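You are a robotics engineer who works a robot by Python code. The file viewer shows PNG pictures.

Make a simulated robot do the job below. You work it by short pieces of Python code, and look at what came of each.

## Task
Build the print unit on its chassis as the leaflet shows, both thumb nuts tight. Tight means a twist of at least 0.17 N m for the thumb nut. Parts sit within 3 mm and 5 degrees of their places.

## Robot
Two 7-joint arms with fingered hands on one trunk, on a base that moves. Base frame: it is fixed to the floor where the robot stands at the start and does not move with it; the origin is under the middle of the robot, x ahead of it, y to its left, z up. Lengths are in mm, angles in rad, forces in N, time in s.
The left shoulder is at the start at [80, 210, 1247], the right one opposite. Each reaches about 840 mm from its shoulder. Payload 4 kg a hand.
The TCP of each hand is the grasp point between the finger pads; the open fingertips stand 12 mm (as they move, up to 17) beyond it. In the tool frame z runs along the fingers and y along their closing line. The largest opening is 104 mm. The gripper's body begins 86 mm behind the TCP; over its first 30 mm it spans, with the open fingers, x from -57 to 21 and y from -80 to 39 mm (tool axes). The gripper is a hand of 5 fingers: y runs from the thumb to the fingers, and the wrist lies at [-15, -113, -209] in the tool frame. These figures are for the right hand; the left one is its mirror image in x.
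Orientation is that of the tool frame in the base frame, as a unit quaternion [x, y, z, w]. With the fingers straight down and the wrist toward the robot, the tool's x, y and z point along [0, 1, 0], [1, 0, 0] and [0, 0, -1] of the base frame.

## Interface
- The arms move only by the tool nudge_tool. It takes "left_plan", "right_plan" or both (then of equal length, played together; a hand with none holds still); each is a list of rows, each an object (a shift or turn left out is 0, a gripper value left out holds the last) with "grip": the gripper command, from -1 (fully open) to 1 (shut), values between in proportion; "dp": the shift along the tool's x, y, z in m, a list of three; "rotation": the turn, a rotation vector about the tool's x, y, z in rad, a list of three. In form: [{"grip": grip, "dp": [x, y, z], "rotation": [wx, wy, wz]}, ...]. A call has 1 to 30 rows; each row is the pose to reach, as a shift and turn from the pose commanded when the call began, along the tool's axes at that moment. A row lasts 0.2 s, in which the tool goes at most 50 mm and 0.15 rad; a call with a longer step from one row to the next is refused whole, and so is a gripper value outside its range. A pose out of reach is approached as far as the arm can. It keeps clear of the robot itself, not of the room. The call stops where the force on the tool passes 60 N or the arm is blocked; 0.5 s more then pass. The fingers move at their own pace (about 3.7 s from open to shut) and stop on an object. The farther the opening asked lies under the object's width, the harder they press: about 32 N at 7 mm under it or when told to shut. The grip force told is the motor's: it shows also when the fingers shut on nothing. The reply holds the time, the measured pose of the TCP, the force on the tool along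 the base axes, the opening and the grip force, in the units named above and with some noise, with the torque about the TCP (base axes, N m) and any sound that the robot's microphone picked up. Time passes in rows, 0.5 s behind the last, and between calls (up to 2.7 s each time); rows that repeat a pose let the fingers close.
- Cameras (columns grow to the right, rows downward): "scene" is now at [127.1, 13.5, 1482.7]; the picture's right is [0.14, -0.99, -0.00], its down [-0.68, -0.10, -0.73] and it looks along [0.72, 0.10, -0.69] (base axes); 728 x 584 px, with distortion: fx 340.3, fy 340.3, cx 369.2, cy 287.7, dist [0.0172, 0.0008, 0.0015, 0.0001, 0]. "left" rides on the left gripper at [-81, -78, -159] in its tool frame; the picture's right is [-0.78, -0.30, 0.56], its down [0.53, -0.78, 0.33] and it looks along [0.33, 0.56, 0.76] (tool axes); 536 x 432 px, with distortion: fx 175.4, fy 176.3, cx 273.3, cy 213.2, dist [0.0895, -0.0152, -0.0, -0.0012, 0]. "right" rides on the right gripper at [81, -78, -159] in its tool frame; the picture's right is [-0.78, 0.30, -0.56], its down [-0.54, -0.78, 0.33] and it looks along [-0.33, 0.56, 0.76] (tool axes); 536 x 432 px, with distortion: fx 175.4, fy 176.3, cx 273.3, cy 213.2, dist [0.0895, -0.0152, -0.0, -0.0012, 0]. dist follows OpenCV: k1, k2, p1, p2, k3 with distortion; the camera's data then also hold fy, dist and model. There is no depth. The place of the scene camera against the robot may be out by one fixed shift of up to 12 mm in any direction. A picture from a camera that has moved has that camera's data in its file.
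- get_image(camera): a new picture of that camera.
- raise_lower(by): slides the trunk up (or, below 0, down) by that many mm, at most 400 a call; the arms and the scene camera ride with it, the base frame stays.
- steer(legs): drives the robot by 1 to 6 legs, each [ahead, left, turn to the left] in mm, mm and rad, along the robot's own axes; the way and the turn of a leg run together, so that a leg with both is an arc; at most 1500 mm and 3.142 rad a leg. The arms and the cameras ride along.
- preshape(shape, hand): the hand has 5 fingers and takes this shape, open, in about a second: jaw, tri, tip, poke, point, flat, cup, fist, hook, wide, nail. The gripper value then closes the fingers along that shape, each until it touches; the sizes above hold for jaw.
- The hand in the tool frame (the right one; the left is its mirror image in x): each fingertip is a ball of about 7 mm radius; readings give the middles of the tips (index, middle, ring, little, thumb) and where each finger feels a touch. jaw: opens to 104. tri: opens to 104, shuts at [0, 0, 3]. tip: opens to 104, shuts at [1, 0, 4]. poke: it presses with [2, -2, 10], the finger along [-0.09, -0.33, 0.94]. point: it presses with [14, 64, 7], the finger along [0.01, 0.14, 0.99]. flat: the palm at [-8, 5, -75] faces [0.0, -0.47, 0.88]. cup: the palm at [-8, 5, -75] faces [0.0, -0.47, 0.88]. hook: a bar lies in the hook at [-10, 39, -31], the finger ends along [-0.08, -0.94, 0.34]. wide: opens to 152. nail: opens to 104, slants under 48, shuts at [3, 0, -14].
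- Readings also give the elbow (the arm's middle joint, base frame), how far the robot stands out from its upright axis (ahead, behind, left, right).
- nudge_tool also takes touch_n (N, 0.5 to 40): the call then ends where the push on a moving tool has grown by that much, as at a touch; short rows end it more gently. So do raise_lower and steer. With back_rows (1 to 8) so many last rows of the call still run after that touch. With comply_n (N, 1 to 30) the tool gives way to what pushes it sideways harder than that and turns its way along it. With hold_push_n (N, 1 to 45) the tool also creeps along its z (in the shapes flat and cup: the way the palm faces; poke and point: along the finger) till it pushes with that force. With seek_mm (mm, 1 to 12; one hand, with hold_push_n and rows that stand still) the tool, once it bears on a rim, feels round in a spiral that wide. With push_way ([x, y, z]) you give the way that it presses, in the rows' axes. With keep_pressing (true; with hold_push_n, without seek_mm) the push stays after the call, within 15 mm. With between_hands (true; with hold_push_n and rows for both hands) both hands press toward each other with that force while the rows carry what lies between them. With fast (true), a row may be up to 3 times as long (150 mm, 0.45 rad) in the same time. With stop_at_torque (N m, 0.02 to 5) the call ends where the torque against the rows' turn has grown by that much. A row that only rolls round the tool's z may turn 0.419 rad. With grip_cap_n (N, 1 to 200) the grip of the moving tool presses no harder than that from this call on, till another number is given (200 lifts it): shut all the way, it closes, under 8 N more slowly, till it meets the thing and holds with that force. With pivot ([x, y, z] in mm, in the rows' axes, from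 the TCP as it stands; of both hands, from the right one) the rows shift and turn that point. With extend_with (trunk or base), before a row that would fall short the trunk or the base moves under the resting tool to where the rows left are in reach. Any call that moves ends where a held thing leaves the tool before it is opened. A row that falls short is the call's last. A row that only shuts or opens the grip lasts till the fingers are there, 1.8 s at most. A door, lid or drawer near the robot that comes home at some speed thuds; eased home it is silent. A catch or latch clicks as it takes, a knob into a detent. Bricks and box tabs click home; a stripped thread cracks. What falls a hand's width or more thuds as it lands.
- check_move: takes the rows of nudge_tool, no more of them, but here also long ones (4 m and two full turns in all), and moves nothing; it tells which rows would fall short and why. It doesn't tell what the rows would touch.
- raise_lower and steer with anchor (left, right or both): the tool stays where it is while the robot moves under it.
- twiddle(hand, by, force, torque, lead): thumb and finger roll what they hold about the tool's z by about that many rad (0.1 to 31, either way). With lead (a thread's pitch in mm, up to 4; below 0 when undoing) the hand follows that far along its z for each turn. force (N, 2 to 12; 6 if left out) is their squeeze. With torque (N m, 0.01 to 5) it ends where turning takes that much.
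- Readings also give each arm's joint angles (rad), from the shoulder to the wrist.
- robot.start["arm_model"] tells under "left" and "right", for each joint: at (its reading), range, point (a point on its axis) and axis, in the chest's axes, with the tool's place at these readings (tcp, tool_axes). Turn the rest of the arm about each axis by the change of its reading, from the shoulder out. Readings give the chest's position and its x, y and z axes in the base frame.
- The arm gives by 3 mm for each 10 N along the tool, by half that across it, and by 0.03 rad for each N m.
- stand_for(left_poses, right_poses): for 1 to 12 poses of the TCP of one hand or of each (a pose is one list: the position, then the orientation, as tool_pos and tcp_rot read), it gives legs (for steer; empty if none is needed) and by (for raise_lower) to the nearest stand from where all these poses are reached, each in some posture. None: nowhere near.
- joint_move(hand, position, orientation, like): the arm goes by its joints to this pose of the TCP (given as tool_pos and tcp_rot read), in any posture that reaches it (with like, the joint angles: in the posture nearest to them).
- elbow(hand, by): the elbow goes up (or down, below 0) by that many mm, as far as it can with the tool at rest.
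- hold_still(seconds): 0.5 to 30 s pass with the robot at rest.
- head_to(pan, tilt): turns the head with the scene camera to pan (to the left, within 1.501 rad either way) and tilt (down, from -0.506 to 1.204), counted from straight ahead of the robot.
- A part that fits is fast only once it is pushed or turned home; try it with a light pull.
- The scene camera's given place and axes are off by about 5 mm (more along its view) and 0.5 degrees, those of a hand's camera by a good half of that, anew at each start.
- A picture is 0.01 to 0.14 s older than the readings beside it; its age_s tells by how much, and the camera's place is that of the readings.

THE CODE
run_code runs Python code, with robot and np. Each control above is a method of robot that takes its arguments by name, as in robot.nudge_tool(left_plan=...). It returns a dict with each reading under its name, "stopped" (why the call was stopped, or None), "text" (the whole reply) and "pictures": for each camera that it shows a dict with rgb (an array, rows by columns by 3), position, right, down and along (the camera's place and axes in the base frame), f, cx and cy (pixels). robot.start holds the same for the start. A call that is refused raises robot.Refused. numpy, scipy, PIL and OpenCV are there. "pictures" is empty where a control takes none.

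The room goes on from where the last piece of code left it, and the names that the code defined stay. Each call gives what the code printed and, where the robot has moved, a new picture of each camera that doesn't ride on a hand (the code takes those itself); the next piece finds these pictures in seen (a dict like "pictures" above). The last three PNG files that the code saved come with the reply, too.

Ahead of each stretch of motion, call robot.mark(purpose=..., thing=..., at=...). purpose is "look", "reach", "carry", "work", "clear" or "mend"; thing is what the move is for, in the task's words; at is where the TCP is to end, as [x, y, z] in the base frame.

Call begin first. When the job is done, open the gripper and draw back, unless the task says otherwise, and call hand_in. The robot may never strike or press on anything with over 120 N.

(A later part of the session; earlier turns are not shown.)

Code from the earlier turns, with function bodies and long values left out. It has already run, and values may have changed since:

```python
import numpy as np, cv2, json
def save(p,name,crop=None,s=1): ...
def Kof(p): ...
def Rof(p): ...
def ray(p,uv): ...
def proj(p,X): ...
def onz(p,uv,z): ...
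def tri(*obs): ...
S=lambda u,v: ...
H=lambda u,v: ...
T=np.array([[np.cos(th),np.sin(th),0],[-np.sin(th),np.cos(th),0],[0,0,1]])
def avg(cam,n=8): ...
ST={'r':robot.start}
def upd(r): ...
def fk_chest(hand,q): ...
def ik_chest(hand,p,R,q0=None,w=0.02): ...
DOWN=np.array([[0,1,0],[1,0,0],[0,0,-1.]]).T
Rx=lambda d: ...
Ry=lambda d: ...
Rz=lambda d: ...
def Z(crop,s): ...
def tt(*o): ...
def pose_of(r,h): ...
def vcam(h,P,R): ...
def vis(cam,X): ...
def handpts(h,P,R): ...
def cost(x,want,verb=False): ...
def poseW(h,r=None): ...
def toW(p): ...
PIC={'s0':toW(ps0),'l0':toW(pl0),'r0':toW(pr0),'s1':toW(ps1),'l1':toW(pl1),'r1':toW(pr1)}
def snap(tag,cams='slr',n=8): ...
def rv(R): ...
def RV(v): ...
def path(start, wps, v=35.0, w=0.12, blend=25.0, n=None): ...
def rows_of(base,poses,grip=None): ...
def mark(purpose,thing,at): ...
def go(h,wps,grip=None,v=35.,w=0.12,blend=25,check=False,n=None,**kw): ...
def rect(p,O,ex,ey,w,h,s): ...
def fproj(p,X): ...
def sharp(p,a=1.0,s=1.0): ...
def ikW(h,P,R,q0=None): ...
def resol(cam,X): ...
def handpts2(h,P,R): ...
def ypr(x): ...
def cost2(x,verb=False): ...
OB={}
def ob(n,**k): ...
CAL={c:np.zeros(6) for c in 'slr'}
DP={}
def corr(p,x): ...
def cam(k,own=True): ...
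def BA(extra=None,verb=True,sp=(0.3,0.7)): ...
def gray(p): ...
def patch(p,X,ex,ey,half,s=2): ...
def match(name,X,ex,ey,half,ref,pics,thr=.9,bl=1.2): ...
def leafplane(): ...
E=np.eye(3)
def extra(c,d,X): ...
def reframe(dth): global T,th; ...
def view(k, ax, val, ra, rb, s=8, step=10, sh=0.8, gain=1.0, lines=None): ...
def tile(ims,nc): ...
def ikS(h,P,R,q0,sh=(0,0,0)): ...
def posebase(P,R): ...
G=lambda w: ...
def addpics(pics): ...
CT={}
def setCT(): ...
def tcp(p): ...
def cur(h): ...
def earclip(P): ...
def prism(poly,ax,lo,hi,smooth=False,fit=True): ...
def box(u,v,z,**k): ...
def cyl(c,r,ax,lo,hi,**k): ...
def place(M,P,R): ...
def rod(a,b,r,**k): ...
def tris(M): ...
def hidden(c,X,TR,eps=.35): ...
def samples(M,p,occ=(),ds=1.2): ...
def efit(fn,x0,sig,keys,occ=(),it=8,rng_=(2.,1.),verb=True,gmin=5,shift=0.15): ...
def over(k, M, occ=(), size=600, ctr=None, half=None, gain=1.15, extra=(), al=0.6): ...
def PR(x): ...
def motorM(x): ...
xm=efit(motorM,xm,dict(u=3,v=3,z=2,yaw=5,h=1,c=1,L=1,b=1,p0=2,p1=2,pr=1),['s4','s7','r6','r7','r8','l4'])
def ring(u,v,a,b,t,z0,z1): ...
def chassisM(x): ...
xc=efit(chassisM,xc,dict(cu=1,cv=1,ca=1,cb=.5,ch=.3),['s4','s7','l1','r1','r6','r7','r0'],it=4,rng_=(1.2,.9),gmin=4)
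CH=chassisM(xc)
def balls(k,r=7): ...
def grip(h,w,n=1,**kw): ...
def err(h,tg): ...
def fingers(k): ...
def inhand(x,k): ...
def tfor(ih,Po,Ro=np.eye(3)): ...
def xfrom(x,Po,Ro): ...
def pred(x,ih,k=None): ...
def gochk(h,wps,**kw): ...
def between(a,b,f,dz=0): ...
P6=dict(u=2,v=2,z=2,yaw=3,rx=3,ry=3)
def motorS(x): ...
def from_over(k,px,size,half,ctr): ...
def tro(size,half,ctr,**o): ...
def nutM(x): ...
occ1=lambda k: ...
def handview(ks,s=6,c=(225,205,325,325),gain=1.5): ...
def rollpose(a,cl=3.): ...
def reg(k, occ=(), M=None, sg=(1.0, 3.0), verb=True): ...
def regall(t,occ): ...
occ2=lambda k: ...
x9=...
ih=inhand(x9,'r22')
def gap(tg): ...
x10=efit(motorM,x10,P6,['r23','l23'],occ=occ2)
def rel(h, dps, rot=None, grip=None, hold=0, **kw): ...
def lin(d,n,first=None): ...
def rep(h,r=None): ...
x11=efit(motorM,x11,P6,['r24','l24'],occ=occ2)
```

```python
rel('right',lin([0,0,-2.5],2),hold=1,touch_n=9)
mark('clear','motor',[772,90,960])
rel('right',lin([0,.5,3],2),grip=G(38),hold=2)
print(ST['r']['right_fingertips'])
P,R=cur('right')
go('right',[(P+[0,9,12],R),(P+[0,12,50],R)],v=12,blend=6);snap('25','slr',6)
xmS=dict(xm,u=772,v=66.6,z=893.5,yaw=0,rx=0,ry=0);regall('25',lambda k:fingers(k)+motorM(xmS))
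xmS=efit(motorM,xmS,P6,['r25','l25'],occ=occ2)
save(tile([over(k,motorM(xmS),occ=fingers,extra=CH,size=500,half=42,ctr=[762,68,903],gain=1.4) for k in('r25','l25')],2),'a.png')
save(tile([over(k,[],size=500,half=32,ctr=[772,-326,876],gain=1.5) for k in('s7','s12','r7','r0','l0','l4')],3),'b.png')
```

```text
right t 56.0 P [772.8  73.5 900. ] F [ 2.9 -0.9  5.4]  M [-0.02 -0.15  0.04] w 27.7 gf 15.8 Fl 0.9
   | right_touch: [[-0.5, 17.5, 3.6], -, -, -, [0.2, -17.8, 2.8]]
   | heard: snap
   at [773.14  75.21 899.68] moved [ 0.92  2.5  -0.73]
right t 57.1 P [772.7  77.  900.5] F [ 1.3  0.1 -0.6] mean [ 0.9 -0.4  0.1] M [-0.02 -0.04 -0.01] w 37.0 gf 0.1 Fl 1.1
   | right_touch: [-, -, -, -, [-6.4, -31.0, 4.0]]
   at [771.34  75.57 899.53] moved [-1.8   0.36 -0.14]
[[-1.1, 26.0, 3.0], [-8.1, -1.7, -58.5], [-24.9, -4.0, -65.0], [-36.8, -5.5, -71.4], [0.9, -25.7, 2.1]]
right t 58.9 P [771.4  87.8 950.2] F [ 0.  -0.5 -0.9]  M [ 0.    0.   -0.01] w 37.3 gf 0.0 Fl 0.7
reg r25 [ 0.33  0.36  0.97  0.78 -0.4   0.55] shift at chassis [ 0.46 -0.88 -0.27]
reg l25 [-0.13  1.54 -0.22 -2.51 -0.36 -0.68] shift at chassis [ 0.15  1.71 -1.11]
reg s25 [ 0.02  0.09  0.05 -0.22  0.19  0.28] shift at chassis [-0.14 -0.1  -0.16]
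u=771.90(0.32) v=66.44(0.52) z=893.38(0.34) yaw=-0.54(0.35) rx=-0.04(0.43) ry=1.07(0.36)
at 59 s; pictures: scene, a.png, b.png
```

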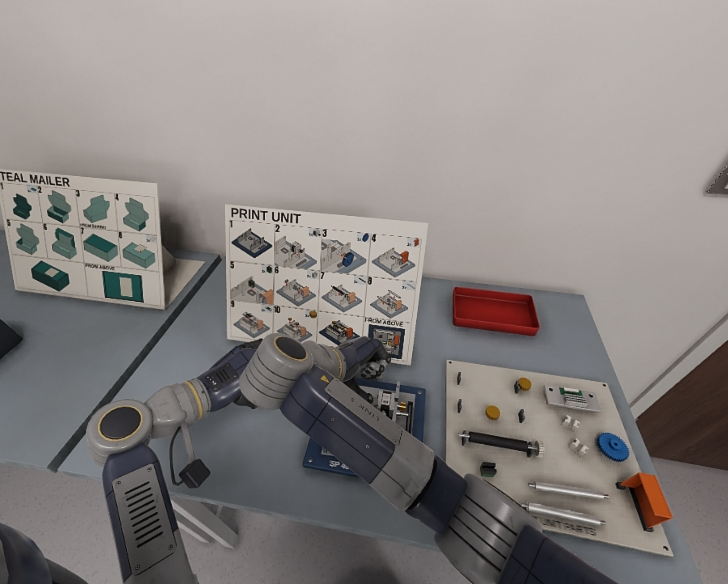

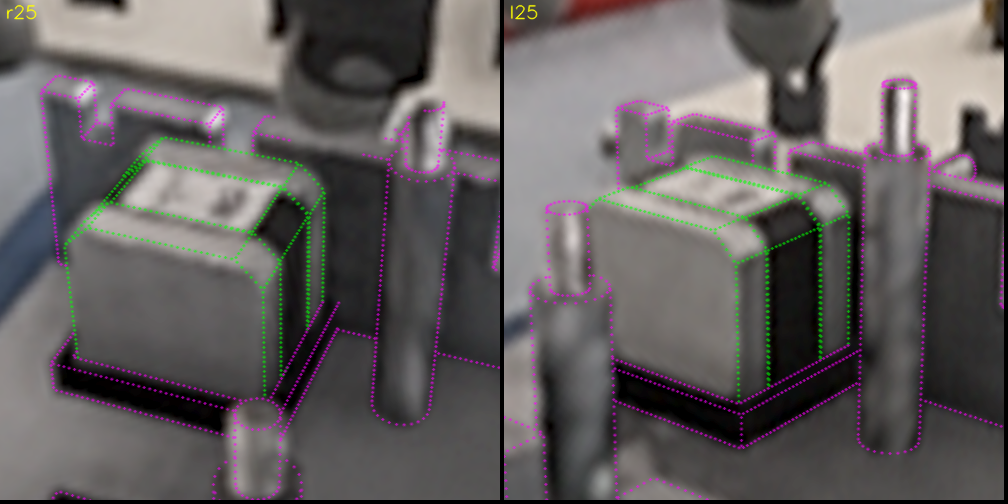

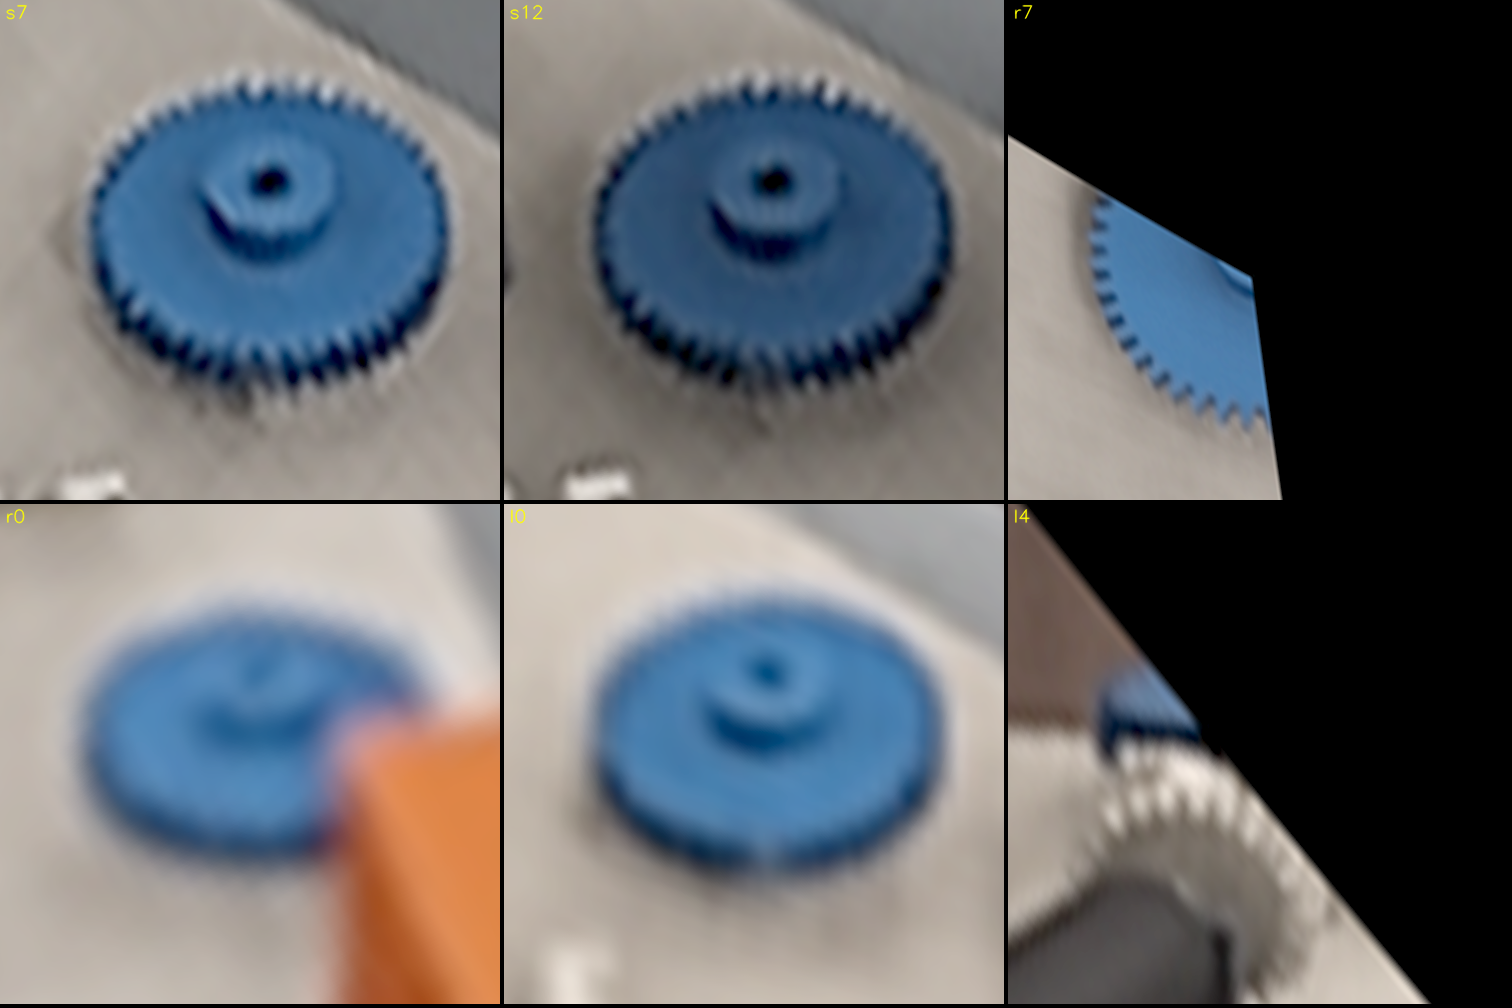

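```python
xmS.update(u=772,v=66.55,z=893.5,yaw=0,rx=0,ry=0,pr=7,p0=27.7,p1=35.7);MOT=motorM(xmS)
def tcp(p):
    if isinstance(p,str):p=corr(PIC[p],DP.get(p,np.zeros(6)))
    c,M=CT[p['cam']];R=Rof(p)@M.T;return p['position']-R@c,R
def cur(h):
    for k in list(PIC)[::-1][:6]:
        if k[0]==h[0] and k in DP and PIC[k]['st']['clock']==ST['r']['clock']:return tcp(k)
    p=toW(robot.get_image(camera=h)['pictures'][h]);p['cam']=h;return between(tcp(p),poseW(h),.5)
def gearM(x): return place([cyl((0,0),x['r'],2,0,x['t']),cyl((0,0),x['r2'],2,x['t'],x['H']),cyl((0,0),x['r3'],2,x['H'],x['H']+.01)],*PR(x))
xg=efit(gearM,dict(u=775,v=-329,z=868.4,r=22.8,t=6,r2=8,H=14,r3=2.7),dict(u=2,v=2,z=.3,r=1,t=1,r2=1,H=2,r3=.5),['s4','s7','s12','r7','r8','l0'],rng_=(2.5,1),gmin=4)
def studM(x): return [cyl((x['gu'],x['gz']),x['gr0'],1,x['gv0'],44.84),cyl((x['gu'],x['gz']),x['gr'],1,x['gv1'],x['gv0'])]
xst=dict(gu=748.6,gz=909,gr0=4,gr=2.5,gv0=37.8,gv1=24.4)
for k in('r13','r16','r20','r21'):reg(k)
save(tile([over(k,gearM(xg),size=380,half=30,gain=1.5) for k in('s7','r7')]+[over(k,studM(xst),size=380,half=17,gain=1.2,occ=CH[:2]) for k in('r12','r6','r7','s7','r21','l1')],4),'a.png')
save(tile([over(k,[],size=500,half=52,ctr=[683,-330,900],gain=1.5) for k in('s7','s0','r0','l0','r1','r6')],3),'b.png')
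```

```text
u=774.00(0.12) v=-331.65(0.11) z=869.28(0.21) r=24.00(0.07) t=3.37(0.26) r2=7.65(0.15) H=13.73(0.26) r3=2.53(0.11)
reg r13 [ 0.42  0.35 -0.32 -1.71 -1.25  0.74] shift at chassis [ 0.3  -0.57  0.42]
reg r16 [ 0.71  0.12  0.29  1.   -1.14 -2.21] shift at chassis [0.12 0.2  0.07]
reg r20 [ 0.16 -0.25  1.49 -2.27 -1.89  0.58] shift at chassis [ 1.62  0.1  -0.82]
reg r21 [-0.73 -0.58  0.32 -2.67  1.25 -3.42] shift at chassis [ 0.17  0.04 -1.22]
at 59 s; pictures: a.png, b.png
```

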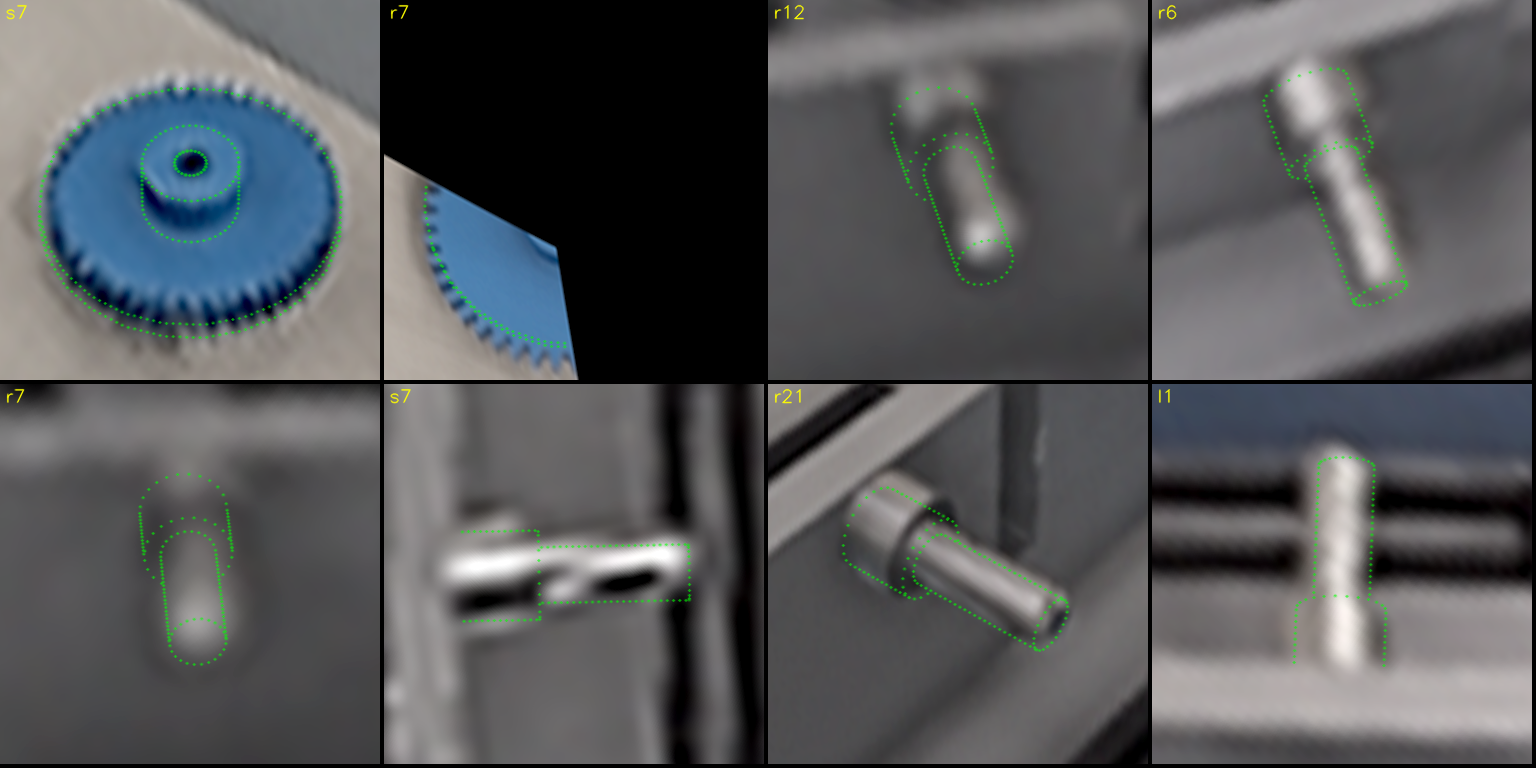

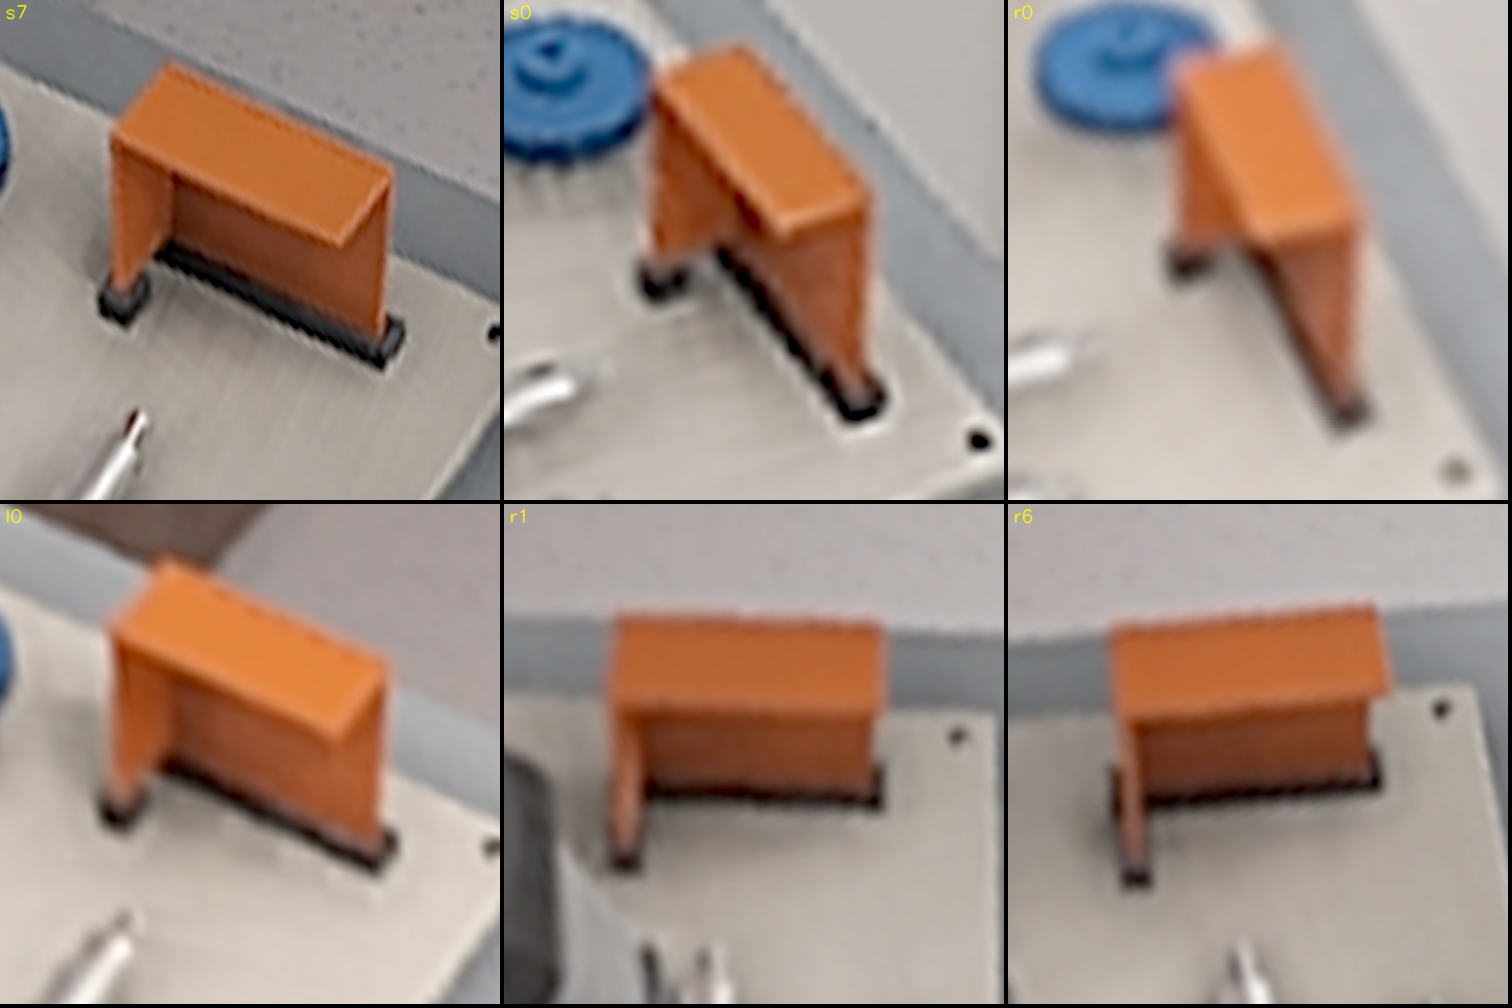

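```python
xst=efit(studM,dict(xst,gz=909.8,gu=749,gr0=4.5,gv0=38.7,gv1=25),dict(gu=1,gz=1,gr0=.5,gr=.1,gv0=1,gv1=1),['r21','r20','r12','r6','r7','l1','s7'],occ=CH[:2],rng_=(1.5,.8),gmin=3)
for k in('r21','r20','r16'):print(k,cam(k)['position'],fproj(cam(k),[749,25,910]))
xg.update(u=774.5,v=-331,z=868.4,r=23,t=6,r2=8,H=14)
Rg=Rz(-22)@Rx(-32)@DOWN;Pg=np.array([774.5,-331,882])-Rg@[0,-.4,3.3]
mark('reach','gear',Pg);c0=cur('right');tg=(Pg+[0,0,24],Rg)
gochk('right',[(np.array([776,-300,950.]),between(c0,tg,.92)[1]),tg],grip=G(26),v=45,blend=30);snap('26','sr',8)
xg2=efit(gearM,xg,dict(u=2,v=2,z=.2,r=.5,t=.5,r2=.5,H=1,r3=.5),['r26'],occ=lambda k:fingers(k)[:5],rng_=(2.5,1),gmin=4)
print(ST['r']['right_fingertips'])
save(tile([over(k,gearM(xg2),extra=balls(k),size=500,half=40,gain=1.5,ctr=[774,-331,888]) for k in('r26','s26')]+[over('r21',studM(xst),size=500,half=17,gain=1.2,extra=CH[:2])],3),'a.png')
```

```text
gu=749.55(0.11) gz=910.51(0.14) gr0=3.75(0.09) gr=2.23(0.05) gv0=38.94(0.14) gv1=24.85(0.15)
r21 [ 665.998  -31.079 1009.12 ] [[188.637 105.768]]
r20 [669.557 -92.531 981.368] [[236.034  19.898]]
r16 [ 657.521 -141.877  938.582] [[312.472  51.029]]
right t 62.5 P [ 774.5 -328.9  909.8] F [ 0.4 -0.5  0.5]  M [ 0.    0.01 -0.02] w 25.5 gf 0.1 Fl 1.3
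   at [ 775.08 -328.58  909.13] err [-0.44  0.95  0.33] [-0.13  0.04  0.13]
u=770.55(0.22) v=-329.36(0.49) z=868.37(0.20) r=23.03(0.19) t=6.01(0.28) r2=7.88(0.26) H=13.66(0.36) r3=2.55(0.39)
[[0.0, 20.3, 4.0], [-9.2, -3.8, -47.0], [-24.6, -7.4, -55.3], [-36.7, -8.3, -62.0], [-0.4, -21.3, 3.1]]
at 62 s; pictures: scene, a.png
```

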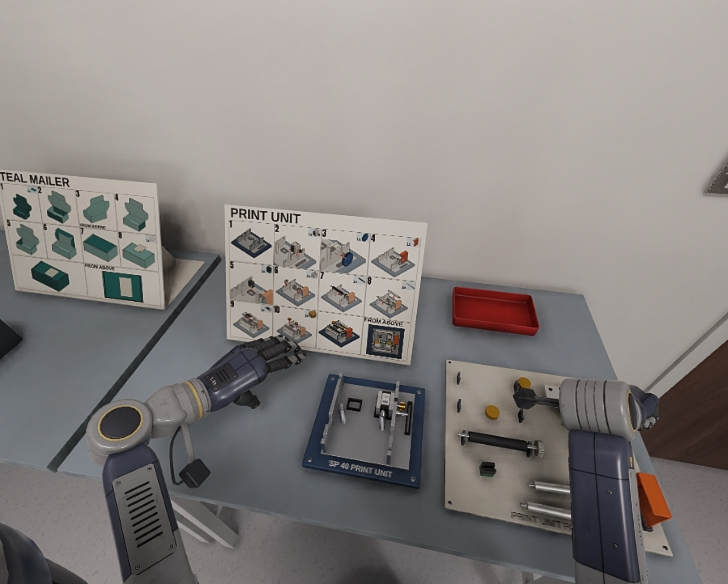

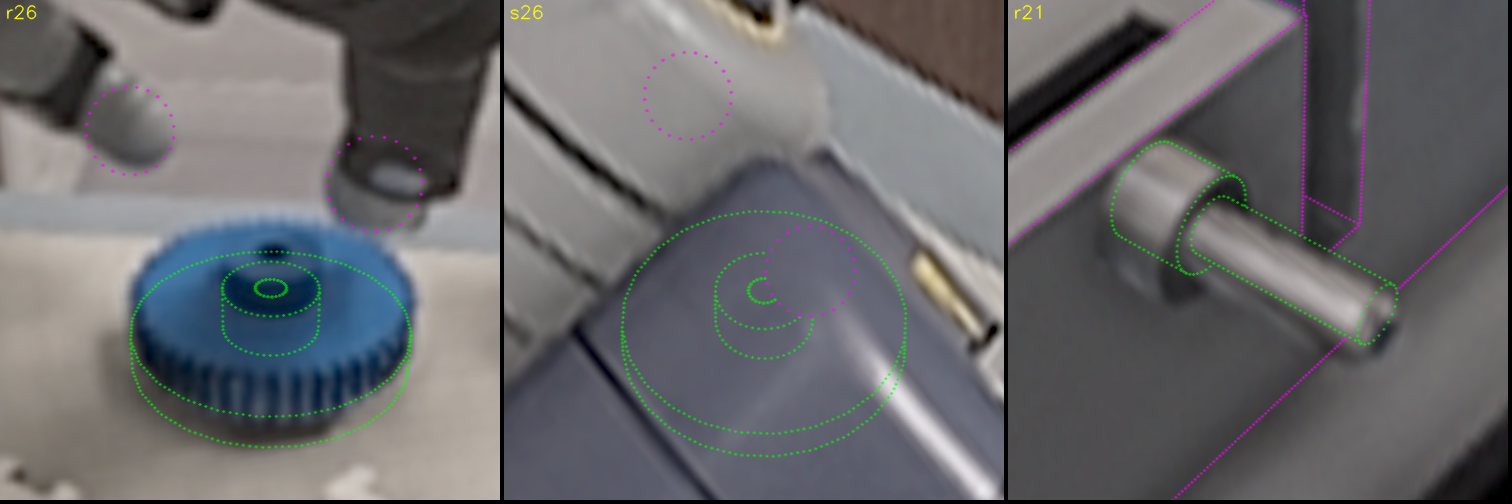

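```python
addpics(['r26']);print([n for n in OB if 'r26' in OB[n]])
xg=efit(gearM,dict(xg,u=770.5,v=-328,z=874,t=7),dict(u=2,v=2,z=2,r=.5,t=1,r2=.5,H=1,r3=.5),['r26','s7','s12','s4','r7'],occ=lambda k:fingers(k)[:5] if k=='r26' else [],rng_=(2.5,1),gmin=4)
xst.update(gu=749.05,gz=909.8,gr0=4.7,gr=2.75,gv0=38.9,gv1=24.8)
save(tile([over(k,gearM(xg),size=500,half=30,gain=1.6,al=.4) for k in('r26','s7','r7')]+[over(k,studM(xst),size=500,half=14,gain=1.3,occ=CH[:2],al=.35) for k in('r21','r20','r12')],3),'a.png')
```

```text
['bFR', 'bBR']
u=769.99(0.13) v=-327.35(0.13) z=876.10(0.28) r=22.69(0.07) t=6.82(0.24) r2=7.82(0.12) H=14.07(0.24) r3=2.32(0.12)
at 62 s; pictures: a.png
```

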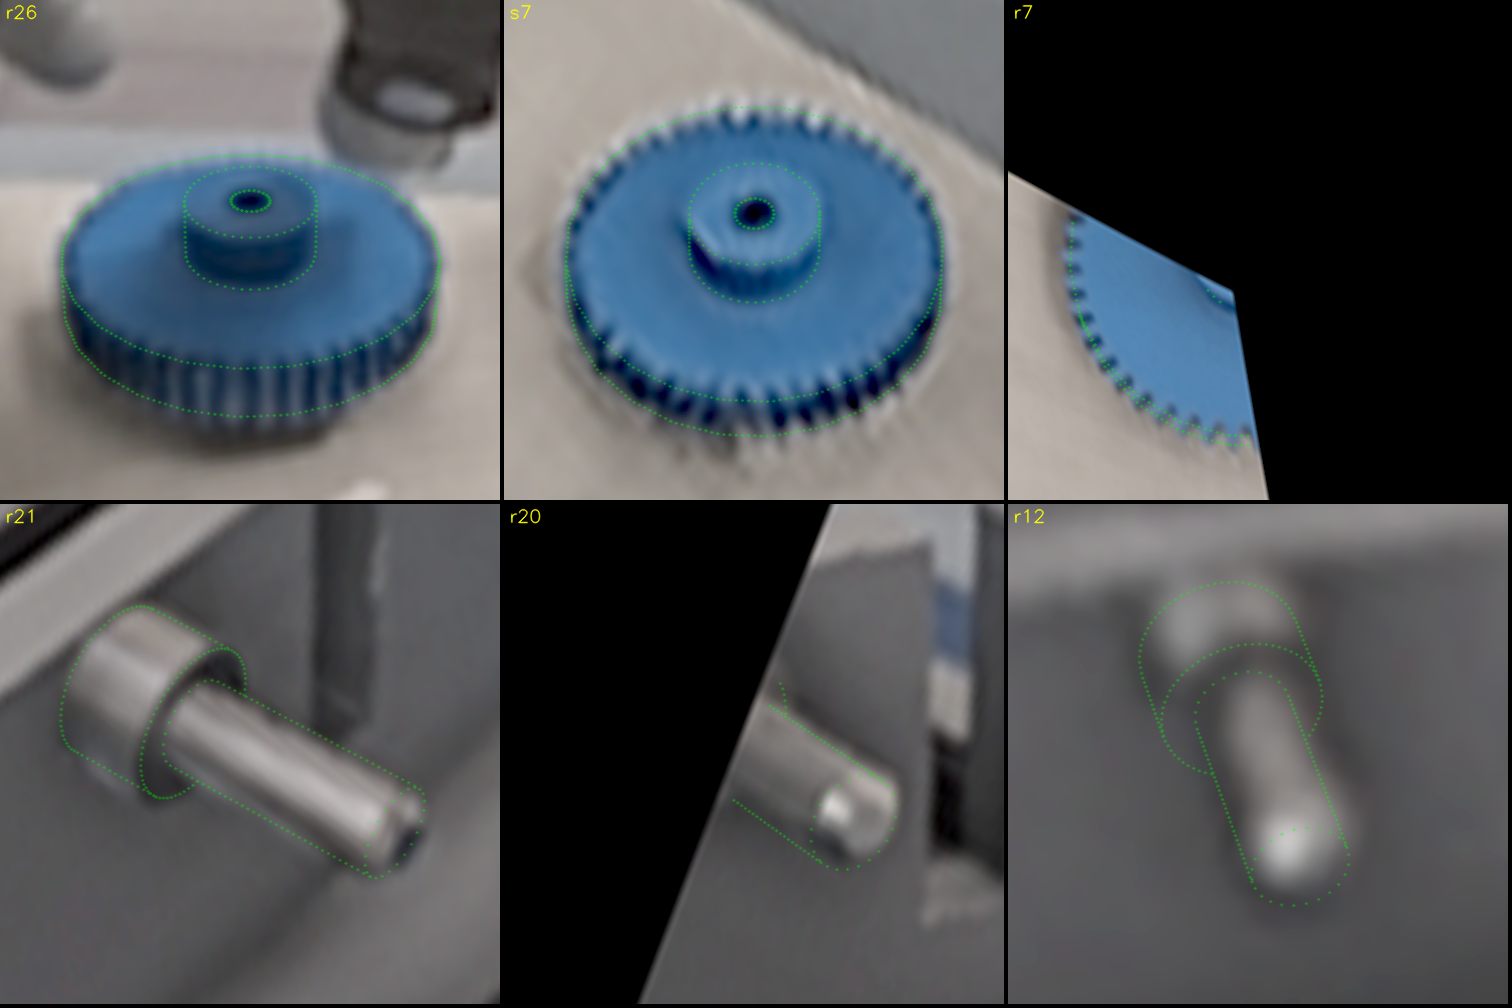

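```python
xc.update(gu=749.2,gz=909.8,gr0=4.8,gr=2.6,gv0=38.9,gv1=24.3);CH=chassisM(xc)
for m in CH[-2:]+[CH[3],CH[5]]:m['fit']=False
BA(extra,verb=False);print(CAL['r'],DP['r26'])
xg=efit(gearM,xg,dict(u=2,v=2,z=.5),['r26','s7','s12','s4','r7'],occ=lambda k:fingers(k)[:5] if k=='r26' else [])
Pg=np.array([xg['u'],xg['v'],xg['z']+3.5])-Rg@[0,-.7,3.4];mark('reach','gear',Pg)
b=cur('right');ps=path(b,[(Pg+[0,0,17],Rg)],n=6)+path((Pg+[0,0,17],Rg),[(Pg,Rg)],n=5)
upd(robot.nudge_tool(right_plan=rows_of(b,ps,G(54))));rep('right');err('right',(Pg,Rg));snap('27','r',8)
xg2=efit(gearM,xg,dict(u=2,v=.5,z=2),['r27'],occ=lambda k:fingers(k)[:5])
ih=inhand(xg2,'r27');tp=ST['r']['right_fingertips'];print([(ih[1].T@(np.array(tp[i])-ih[0])).round(1) for i in(0,4)])
save(tile([over(k,gearM(xg2),extra=balls(k),size=600,half=48,gain=1.5) for k in('r27',)],1),'a.png')
```

```text
[-1.345  0.864  0.765 -5.138 -0.817  2.301] [ 0.144  0.177 -0.178 -0.342  0.159 -0.029]
u=770.01(0.12) v=-327.61(0.10) z=876.45(0.20)
right t 65.8 P [ 772.7 -328.3  886.2] F [-1.1  0.3 -0.1]  M [-0.01  0.01  0.01] w 52.1 gf 0.0 Fl 0.3
   at [ 772.29 -327.67  885.22] err [ 0.96 -1.48  2.39] [-0.24  0.17  0.01]
u=768.96(0.19) v=-327.58(0.42) z=875.73(0.30)
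[array([ 32.1, -14.9,   5.4]), array([-30.3,  11.9,   5.9])]
at 66 s; pictures: scene, a.png
```

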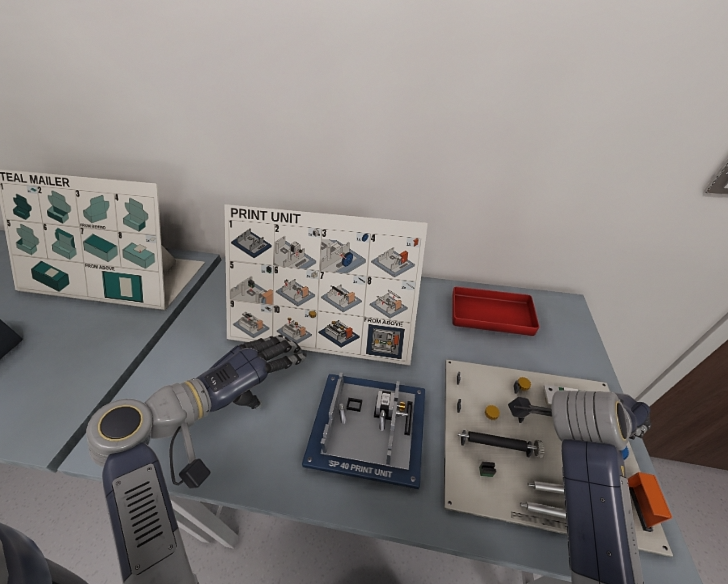

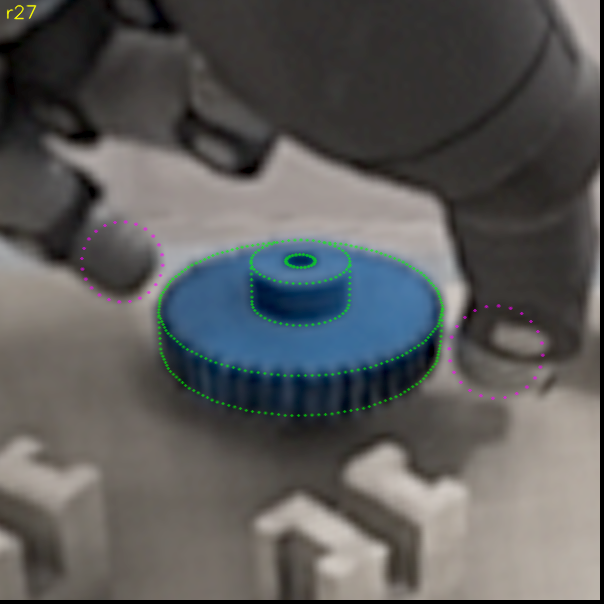

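```python
CMD={'right':between(cur('right'),(Pg,Rg),.3),'left':cur('left')}
def send(h,poses,grip=None,hold=0,gain=.3,**kw):
    b=CMD[h];rows=rows_of(b,poses,grip);rows+=[rows[-1]]*hold
    if 'way' in kw: kw['push_way']=(b[1].T@np.array(kw.pop('way'),float)).tolist()
    r=upd(robot.nudge_tool(**{h+'_plan':rows},**kw));rep(h);m=cur(h);tg=poses[-1]
    print('   at',m[0].round(2),'err',(m[0]-tg[0]).round(2),np.degrees(rv(m[1]@tg[1].T)).round(1))
    if r['stopped'] or 'hold_push_n' in kw or 'comply_n' in kw or np.linalg.norm(m[0]-tg[0])>6: CMD[h]=m
    else: CMD[h]=between(tg,m,gain if np.linalg.norm(r[h+'_wrist_force'])<2.8 else 0)
    return r
def go(h,wps,grip=None,v=35.,w=.12,blend=25,n=None,check=True,**kw):
    ps=path(CMD[h],wps,v,w,blend,n)
    if check:
        tx=robot.check_move(**{h+'_plan':rows_of(CMD[h],ps)})['text']
        if check=='only':print(len(ps),tx.split('\n')[0]);return
        if not tx.startswith('every'): raise RuntimeError(tx)
    return send(h,ps,grip,**kw)
def rel(h,dps,rot=None,about=None,**kw):
    P,R=CMD[h];n=len(dps);ps=[]
    for i,d in enumerate(dps):
        Q=RV(np.radians(rot)*(i+1)/n) if rot is not None else np.eye(3);c=P if about is None else np.array(about,float)
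        ps.append((c+Q@(P-c)+np.array(d,float),Q@R))
    return send(h,ps,**kw)
def tipsin(x,k):
    ih=inhand(x,k);tp=PIC[k]['st']['right_fingertips'];a,b=[ih[1].T@(np.array(tp[i])-ih[0]) for i in(0,4)];print('tips in part',a.round(1),b.round(1),'mid',((a+b)/2).round(1));return ih
fo=lambda k:fingers(k)[:5]
rel('right',lin([-1.2,1.4,-2.2],2))
grip('right',0,2,grip_cap_n=13);snap('28','r',6)
xg2=efit(gearM,dict(xg,rx=0,ry=0),dict(u=2,v=.5,z=2,rx=3,ry=3),['r28'],occ=fo);ih=tipsin(xg2,'r28')
mark('carry','gear',[749,32,912])
rel('right',[[0,0,z] for z in(1.5,4,8,13,18)]);snap('29','r',6)
xg3=efit(gearM,pred(xg2,ih,'r29'),dict(u=2,v=.5,z=2,rx=3,ry=3),['r29'],occ=fo);ih=tipsin(xg3,'r29')
save(tile([over(k,gearM(x),size=500,half=48,gain=1.5) for k,x in(('r28',xg2),('r29',xg3))],2),'a.png')
```

```text
right t 66.3 P [ 773.  -325.3  884.2] F [-0.2 -0.2 -0.4]  M [-0.    0.02  0.02] w 52.1 gf 0.1 Fl 0.4
   at [ 772.43 -325.79  884.16] err [1.62 0.04 1.86] [-0.  0.  0.]
right t 68.0 P [ 772.7 -325.2  884.1] F [-1.   0.3  0.4] mean [-0.4  0.2  0.1] M [ 0.01 -0.   -0.02] w 36.9 gf 13.2 Fl 0.2
   | right_touch: [[-0.8, 20.5, 3.6], -, -, -, [0.0, -22.3, 2.9]]
   tips [0.3, 25.1, 4.2] [0.0, -27.2, 2.5]
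u=769.87(0.26) v=-327.56(0.48) z=877.68(0.31) rx=0.55(0.38) ry=0.84(0.62)
tips in part [24.1 -9.9  3. ] [-24.1  10.4   3.8] mid [0.  0.2 3.4]
right t 69.4 P [ 769.  -324.   903.2] F [-1.2  0.7 -0.7]  M [-0.02 -0.02  0.03] w 35.4 gf 13.5 Fl 1.6
   | right_touch: [[-1.5, 21.0, 3.3], -, -, -, [0.0, -21.2, 2.4]]
   at [ 770.04 -323.83  902.28] err [-1.25  1.99  1.42] [-0.1 -0.   0. ]
pred u=769.44 v=-324.99 z=895.05 yaw=0.04 rx=0.46 ry=0.79
u=769.49(0.25) v=-324.97(0.47) z=895.07(0.31) rx=0.73(0.38) ry=0.44(0.58)
tips in part [24.1 -9.9  2.9] [-24.1  10.3   3.8] mid [-0.   0.2  3.4]
at 69 s; pictures: scene, a.png
```

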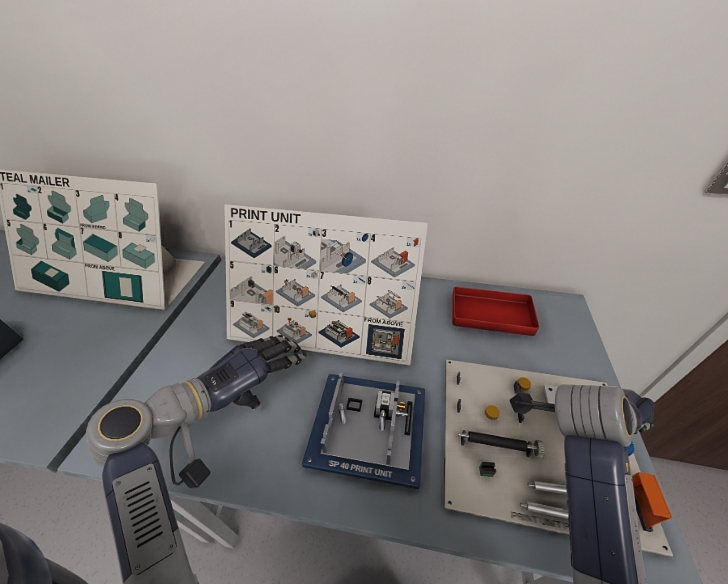

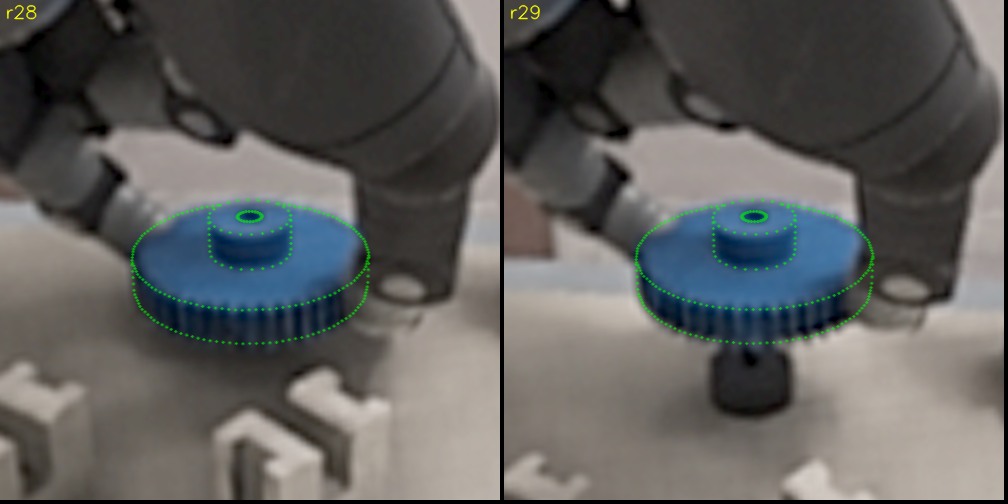

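```python
RGT=Rx(90)@Rz(22)
tg=tfor(ih,[749.2,15,909.8],RGT);c0=CMD['right'];print(tg[0],np.degrees(rv(tg[1]@DOWN.T)))
go('right',[between(c0,tg,.08,30),between(c0,tg,.5,48),between(c0,tg,.97,28),(tg[0]+[0,0,8],tg[1])],v=28,w=.11,blend=25);snap('30','slr',8)
x=pred(xg3,ih,'r30');FIX=CH+MOT;regall('30',lambda k:fingers(k)+gearM(x)+MOT)
x=efit(gearM,x,dict(u=2,v=2,z=2,rx=3,ry=3),['r30','l30','s30'],occ=lambda k:fo(k)+FIX);ih=tipsin(x,'r30');print(PR(x)[1][:,2])
save(tile([over(k,gearM(x),occ=fo,extra=FIX,size=540,half=45,ctr=[750,22,912],gain=1.3) for k in('r30','l30','s30')],3),'a.png')
```

```text
[750.112   8.717 911.704] [57.237 -0.361 -0.646]
right t 73.4 P [750.1   9.6 921.5] F [-0.  -0.1  1. ]  M [0.02 0.04 0.01] w 35.6 gf 13.3 Fl 0.5
   | right_touch: [[0.0, 21.2, 4.0], -, -, -, [0.1, -21.3, 2.4]]
   at [750.18   9.71 921.38] err [0.06 1.   1.67] [ 0.  -0.3 -0.1]
pred u=749.32 v=16.14 z=919.35 yaw=22.29 rx=90.04 ry=-0.08
reg r30 [ 0.45 -0.12  0.74 -0.95  0.23 -0.45] shift at chassis [ 0.44 -0.15 -0.76]
reg l30 [-2.27 -1.23 -0.27 -0.89  0.04  0.68] shift at chassis [0.6  0.65 2.23]
reg s30 [ 0.11  0.26  0.5  -0.2  -0.17 -0.38] shift at chassis [ 0.09 -0.07 -0.59]
u=749.27(0.21) v=15.67(0.18) z=919.68(0.26) rx=89.62(0.45) ry=0.84(0.92)
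tips in part [ 24.3 -10.8   2.8] [-24.2   8.9   3.3] mid [ 0.1 -0.9  3. ]
[ 0.009 -1.     0.007]
at 73 s; pictures: scene, a.png
```

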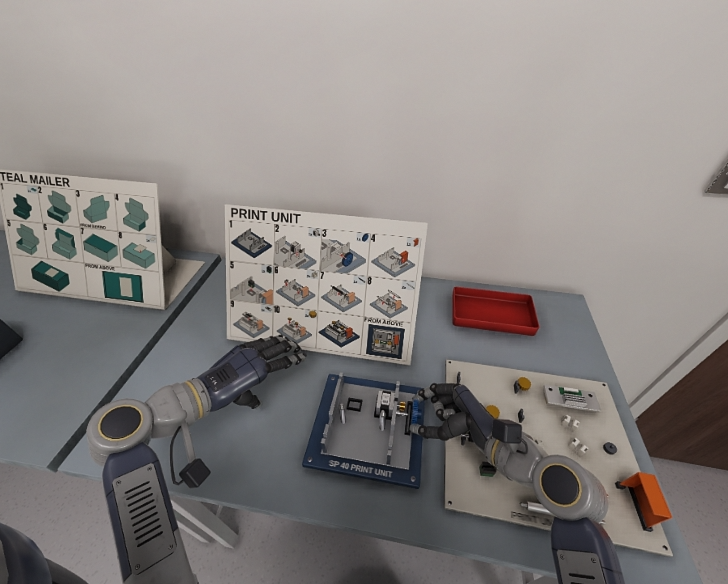

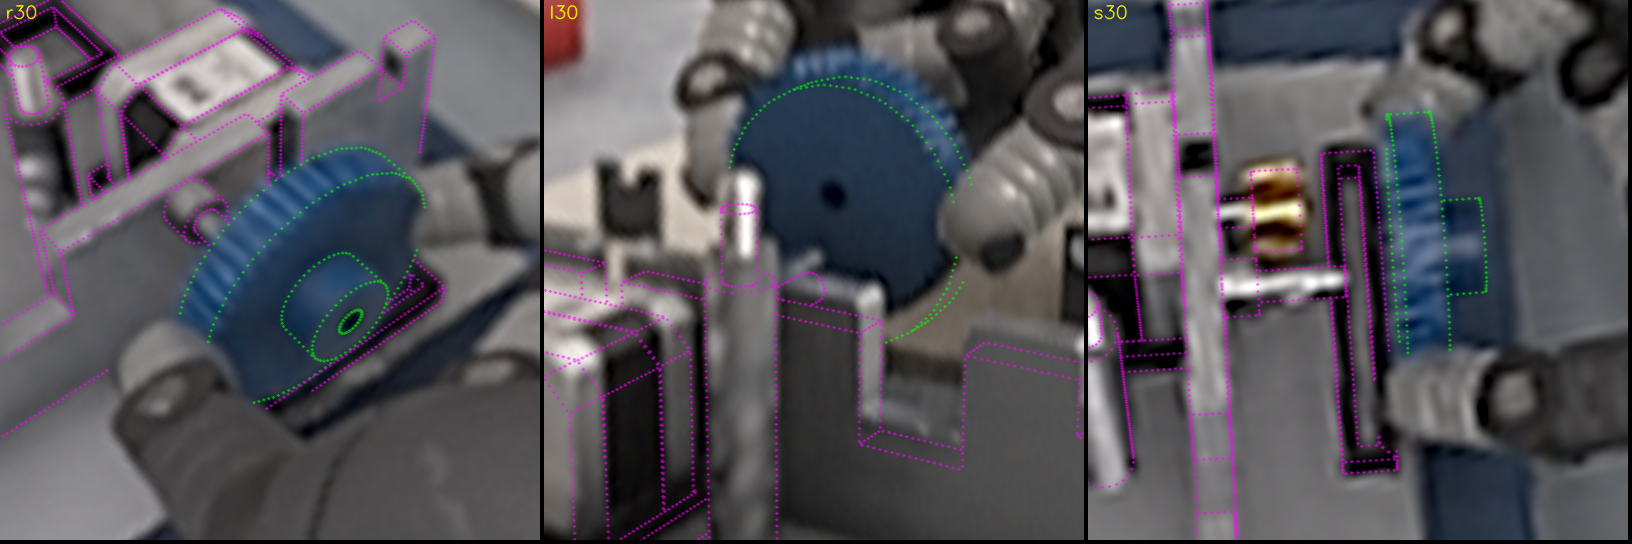

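```python
def coarse(p,M,occ,rg=4):
    a,b,f=samples(M,p,occ);V=np.concatenate([m['V'] for m in M]);X=V[a]*(1-f)+V[b]*f;d=V[b]-V[a];d/=np.linalg.norm(d,axis=1,keepdims=True)
    uv=fproj(p,X);t=fproj(p,X+d)-uv;nr=np.c_[-t[:,1],t[:,0]]/(np.linalg.norm(t,axis=1,keepdims=True)+1e-9)
    im=np.sqrt(p['rgb'].astype(np.float32)+20)*22;gx=cv2.Sobel(im,-1,1,0)/8;gy=cv2.Sobel(im,-1,0,1)/8
    z=X.mean(0)-p['position'];z/=np.linalg.norm(z);ex=np.cross(z,E[2]);ex/=np.linalg.norm(ex);ey=np.cross(z,ex);Jx=fproj(p,X+ex)-uv;Jy=fproj(p,X+ey)-uv;best=(-1,None)
    for i in np.arange(-rg,rg+.1,.5):
        for j in np.arange(-rg,rg+.1,.5):
            q=(uv+i*Jx+j*Jy).astype(np.float32)[None];g=cv2.remap(gx,q[...,0],q[...,1],1)[0]*nr[:,:1]+cv2.remap(gy,q[...,0],q[...,1],1)[0]*nr[:,1:]
            s=np.sqrt(np.linalg.norm(g,axis=1)).mean()*(1-.001*(i*i+j*j))
            if s>best[0]:best=(s,i*ex+j*ey)
    return best[1]
def reg(k,occ=(),M=None,sg=(1.2,3.),verb=True):
    M=M or FIX;DP[k]=np.zeros(6);p=cam(k);R=Rof(p);c=p['position'];oc=occ(k) if callable(occ) else occ
    d0=np.zeros(3) if k[0]=='s' else -R.T@coarse(p,M,oc)
    def fn(x):
        d=np.array([x[i] for i in 'abcdef']);Q=R@RV(-d[3:]/1000)@R.T;return place(M,c-Q@(c+R@d[:3]),Q)
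    x=efit(fn,dict(zip('abcdef',np.r_[d0,0,0,0])),dict(zip('abcdef',np.repeat(sg,3))),[k],occ=oc,it=4,rng_=(1.3,.9),verb=False,shift=.01,gmin=4)
    DP[k]=np.array([x[i] for i in 'abcdef']);Q=R@RV(DP[k][3:]/1000)@R.T;X=np.array([750,80,900.])
    if verb:print('reg',k,(c+R@DP[k][:3]+Q@(X-c)-X).round(2),end='; ')
FIX=CH+[dict(m,fit=False) for m in MOT]
regall('30',lambda k:fingers(k)+gearM(x));print(cam('l30')['position'],cam('l25')['position'],cam('l8')['position'])
def gearM(x): return place([cyl((0,0),x['r'],2,0,x['t']),cyl((0,0),x['r2'],2,x['t'],x['H']),cyl((0,0),x['r3'],2,x['H'],x['H']+.01),cyl((0,0),x['r3'],2,-.01,0)],*PR(x))
x=efit(gearM,x,dict(u=2,v=2,z=2,rx=3,ry=3),['r30','l30','s30'],occ=lambda k:fo(k)+FIX);ih=tipsin(x,'r30');print(PR(x)[1][:,2])
save(tile([over(k,gearM(x),occ=fo,extra=FIX,size=540,half=30,ctr=[750,22,915],gain=1.3,al=.4) for k in('l30',)],1),'a.png')
```

```text
reg r30 [ 0.47 -0.11 -0.82]; reg l30 [ 0.12  1.68 -2.06]; reg s30 [ 0.08 -0.07 -0.59]; [ 585.609  284.885 1011.187] [ 585.292  285.741 1011.531] [ 585.359  284.324 1011.609]
u=749.97(0.17) v=16.11(0.17) z=918.93(0.20) rx=89.95(0.46) ry=0.64(0.90)
tips in part [ 23.9 -10.    3.2] [-24.5   9.9   3.7] mid [-0.3 -0.1  3.5]
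[ 0.007 -1.     0.001]
at 73 s; pictures: a.png
```

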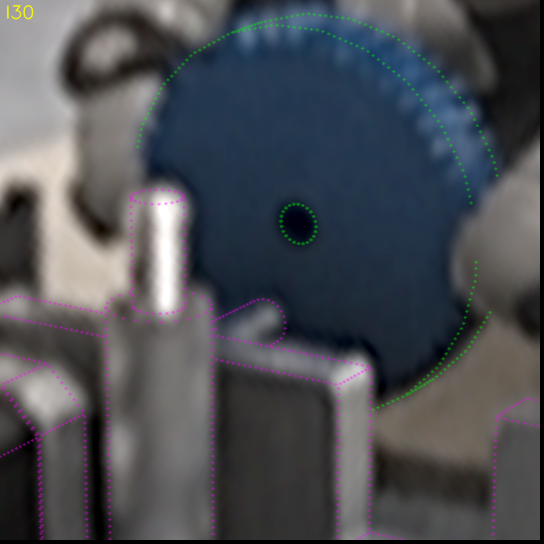

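```python
def meas(t,fn,x,ih,sig=None,cams='rls',n=6,extraocc=(),**kw):
    snap(t,cams,n);y=xfrom(x,*(lambda P,R:(P+R@ih[0],R@ih[1]))(*tcp('r'+t)))
    regall(t,lambda k:fingers(k)+fn(y));y=pred(x,ih,'r'+t)
    return efit(fn,y,sig or dict(u=1.5,v=1.5,z=1.5,yaw=3,rx=3,ry=3),[c+t for c in cams],occ=lambda k:fo(k)+FIX+list(extraocc),**kw)
def show(t,M,half,ctr=None,cams='rls',size=520,gain=1.3,name='a.png',al=.45): save(tile([over(c+t,M,occ=fo,extra=FIX,size=size,half=half,ctr=ctr,gain=gain,al=al) for c in cams],len(cams)),name)
def dto(x,P): return np.array(P,float)-PR(x)[0]
G5=dict(u=1.5,v=1.5,z=1.5,rx=3,ry=3)
rel('right',lin(dto(x,[749.2,21.8,909.8]),4),touch_n=4)
x=meas('31',gearM,x,ih,G5);show('31',gearM(x),30,[750,22,912])
```

```text
right t 74.6 P [749.1  14.8 911.7] F [ 0.4 -0.3  0.4]  M [0.04 0.02 0.02] w 35.6 gf 13.3 Fl 0.5
   | right_touch: [[0.0, 21.1, 3.6], -, -, -, [-0.2, -21.3, 2.9]]
   at [749.84  14.28 912.22] err [ 0.48 -0.42  1.15] [-0.  -0.2 -0.1]
reg r31 [-0.41  0.72 -0.43]; reg l31 [ 0.09  1.77 -2.07]; reg s31 [ 0.07 -0.14 -0.54]; pred u=749.46 v=20.85 z=910.79 yaw=22.19 rx=89.88 ry=0.58
u=749.38(0.18) v=20.50(0.17) z=910.96(0.22) rx=88.85(0.45) ry=-0.30(0.87)
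at 75 s; pictures: scene, a.png
```

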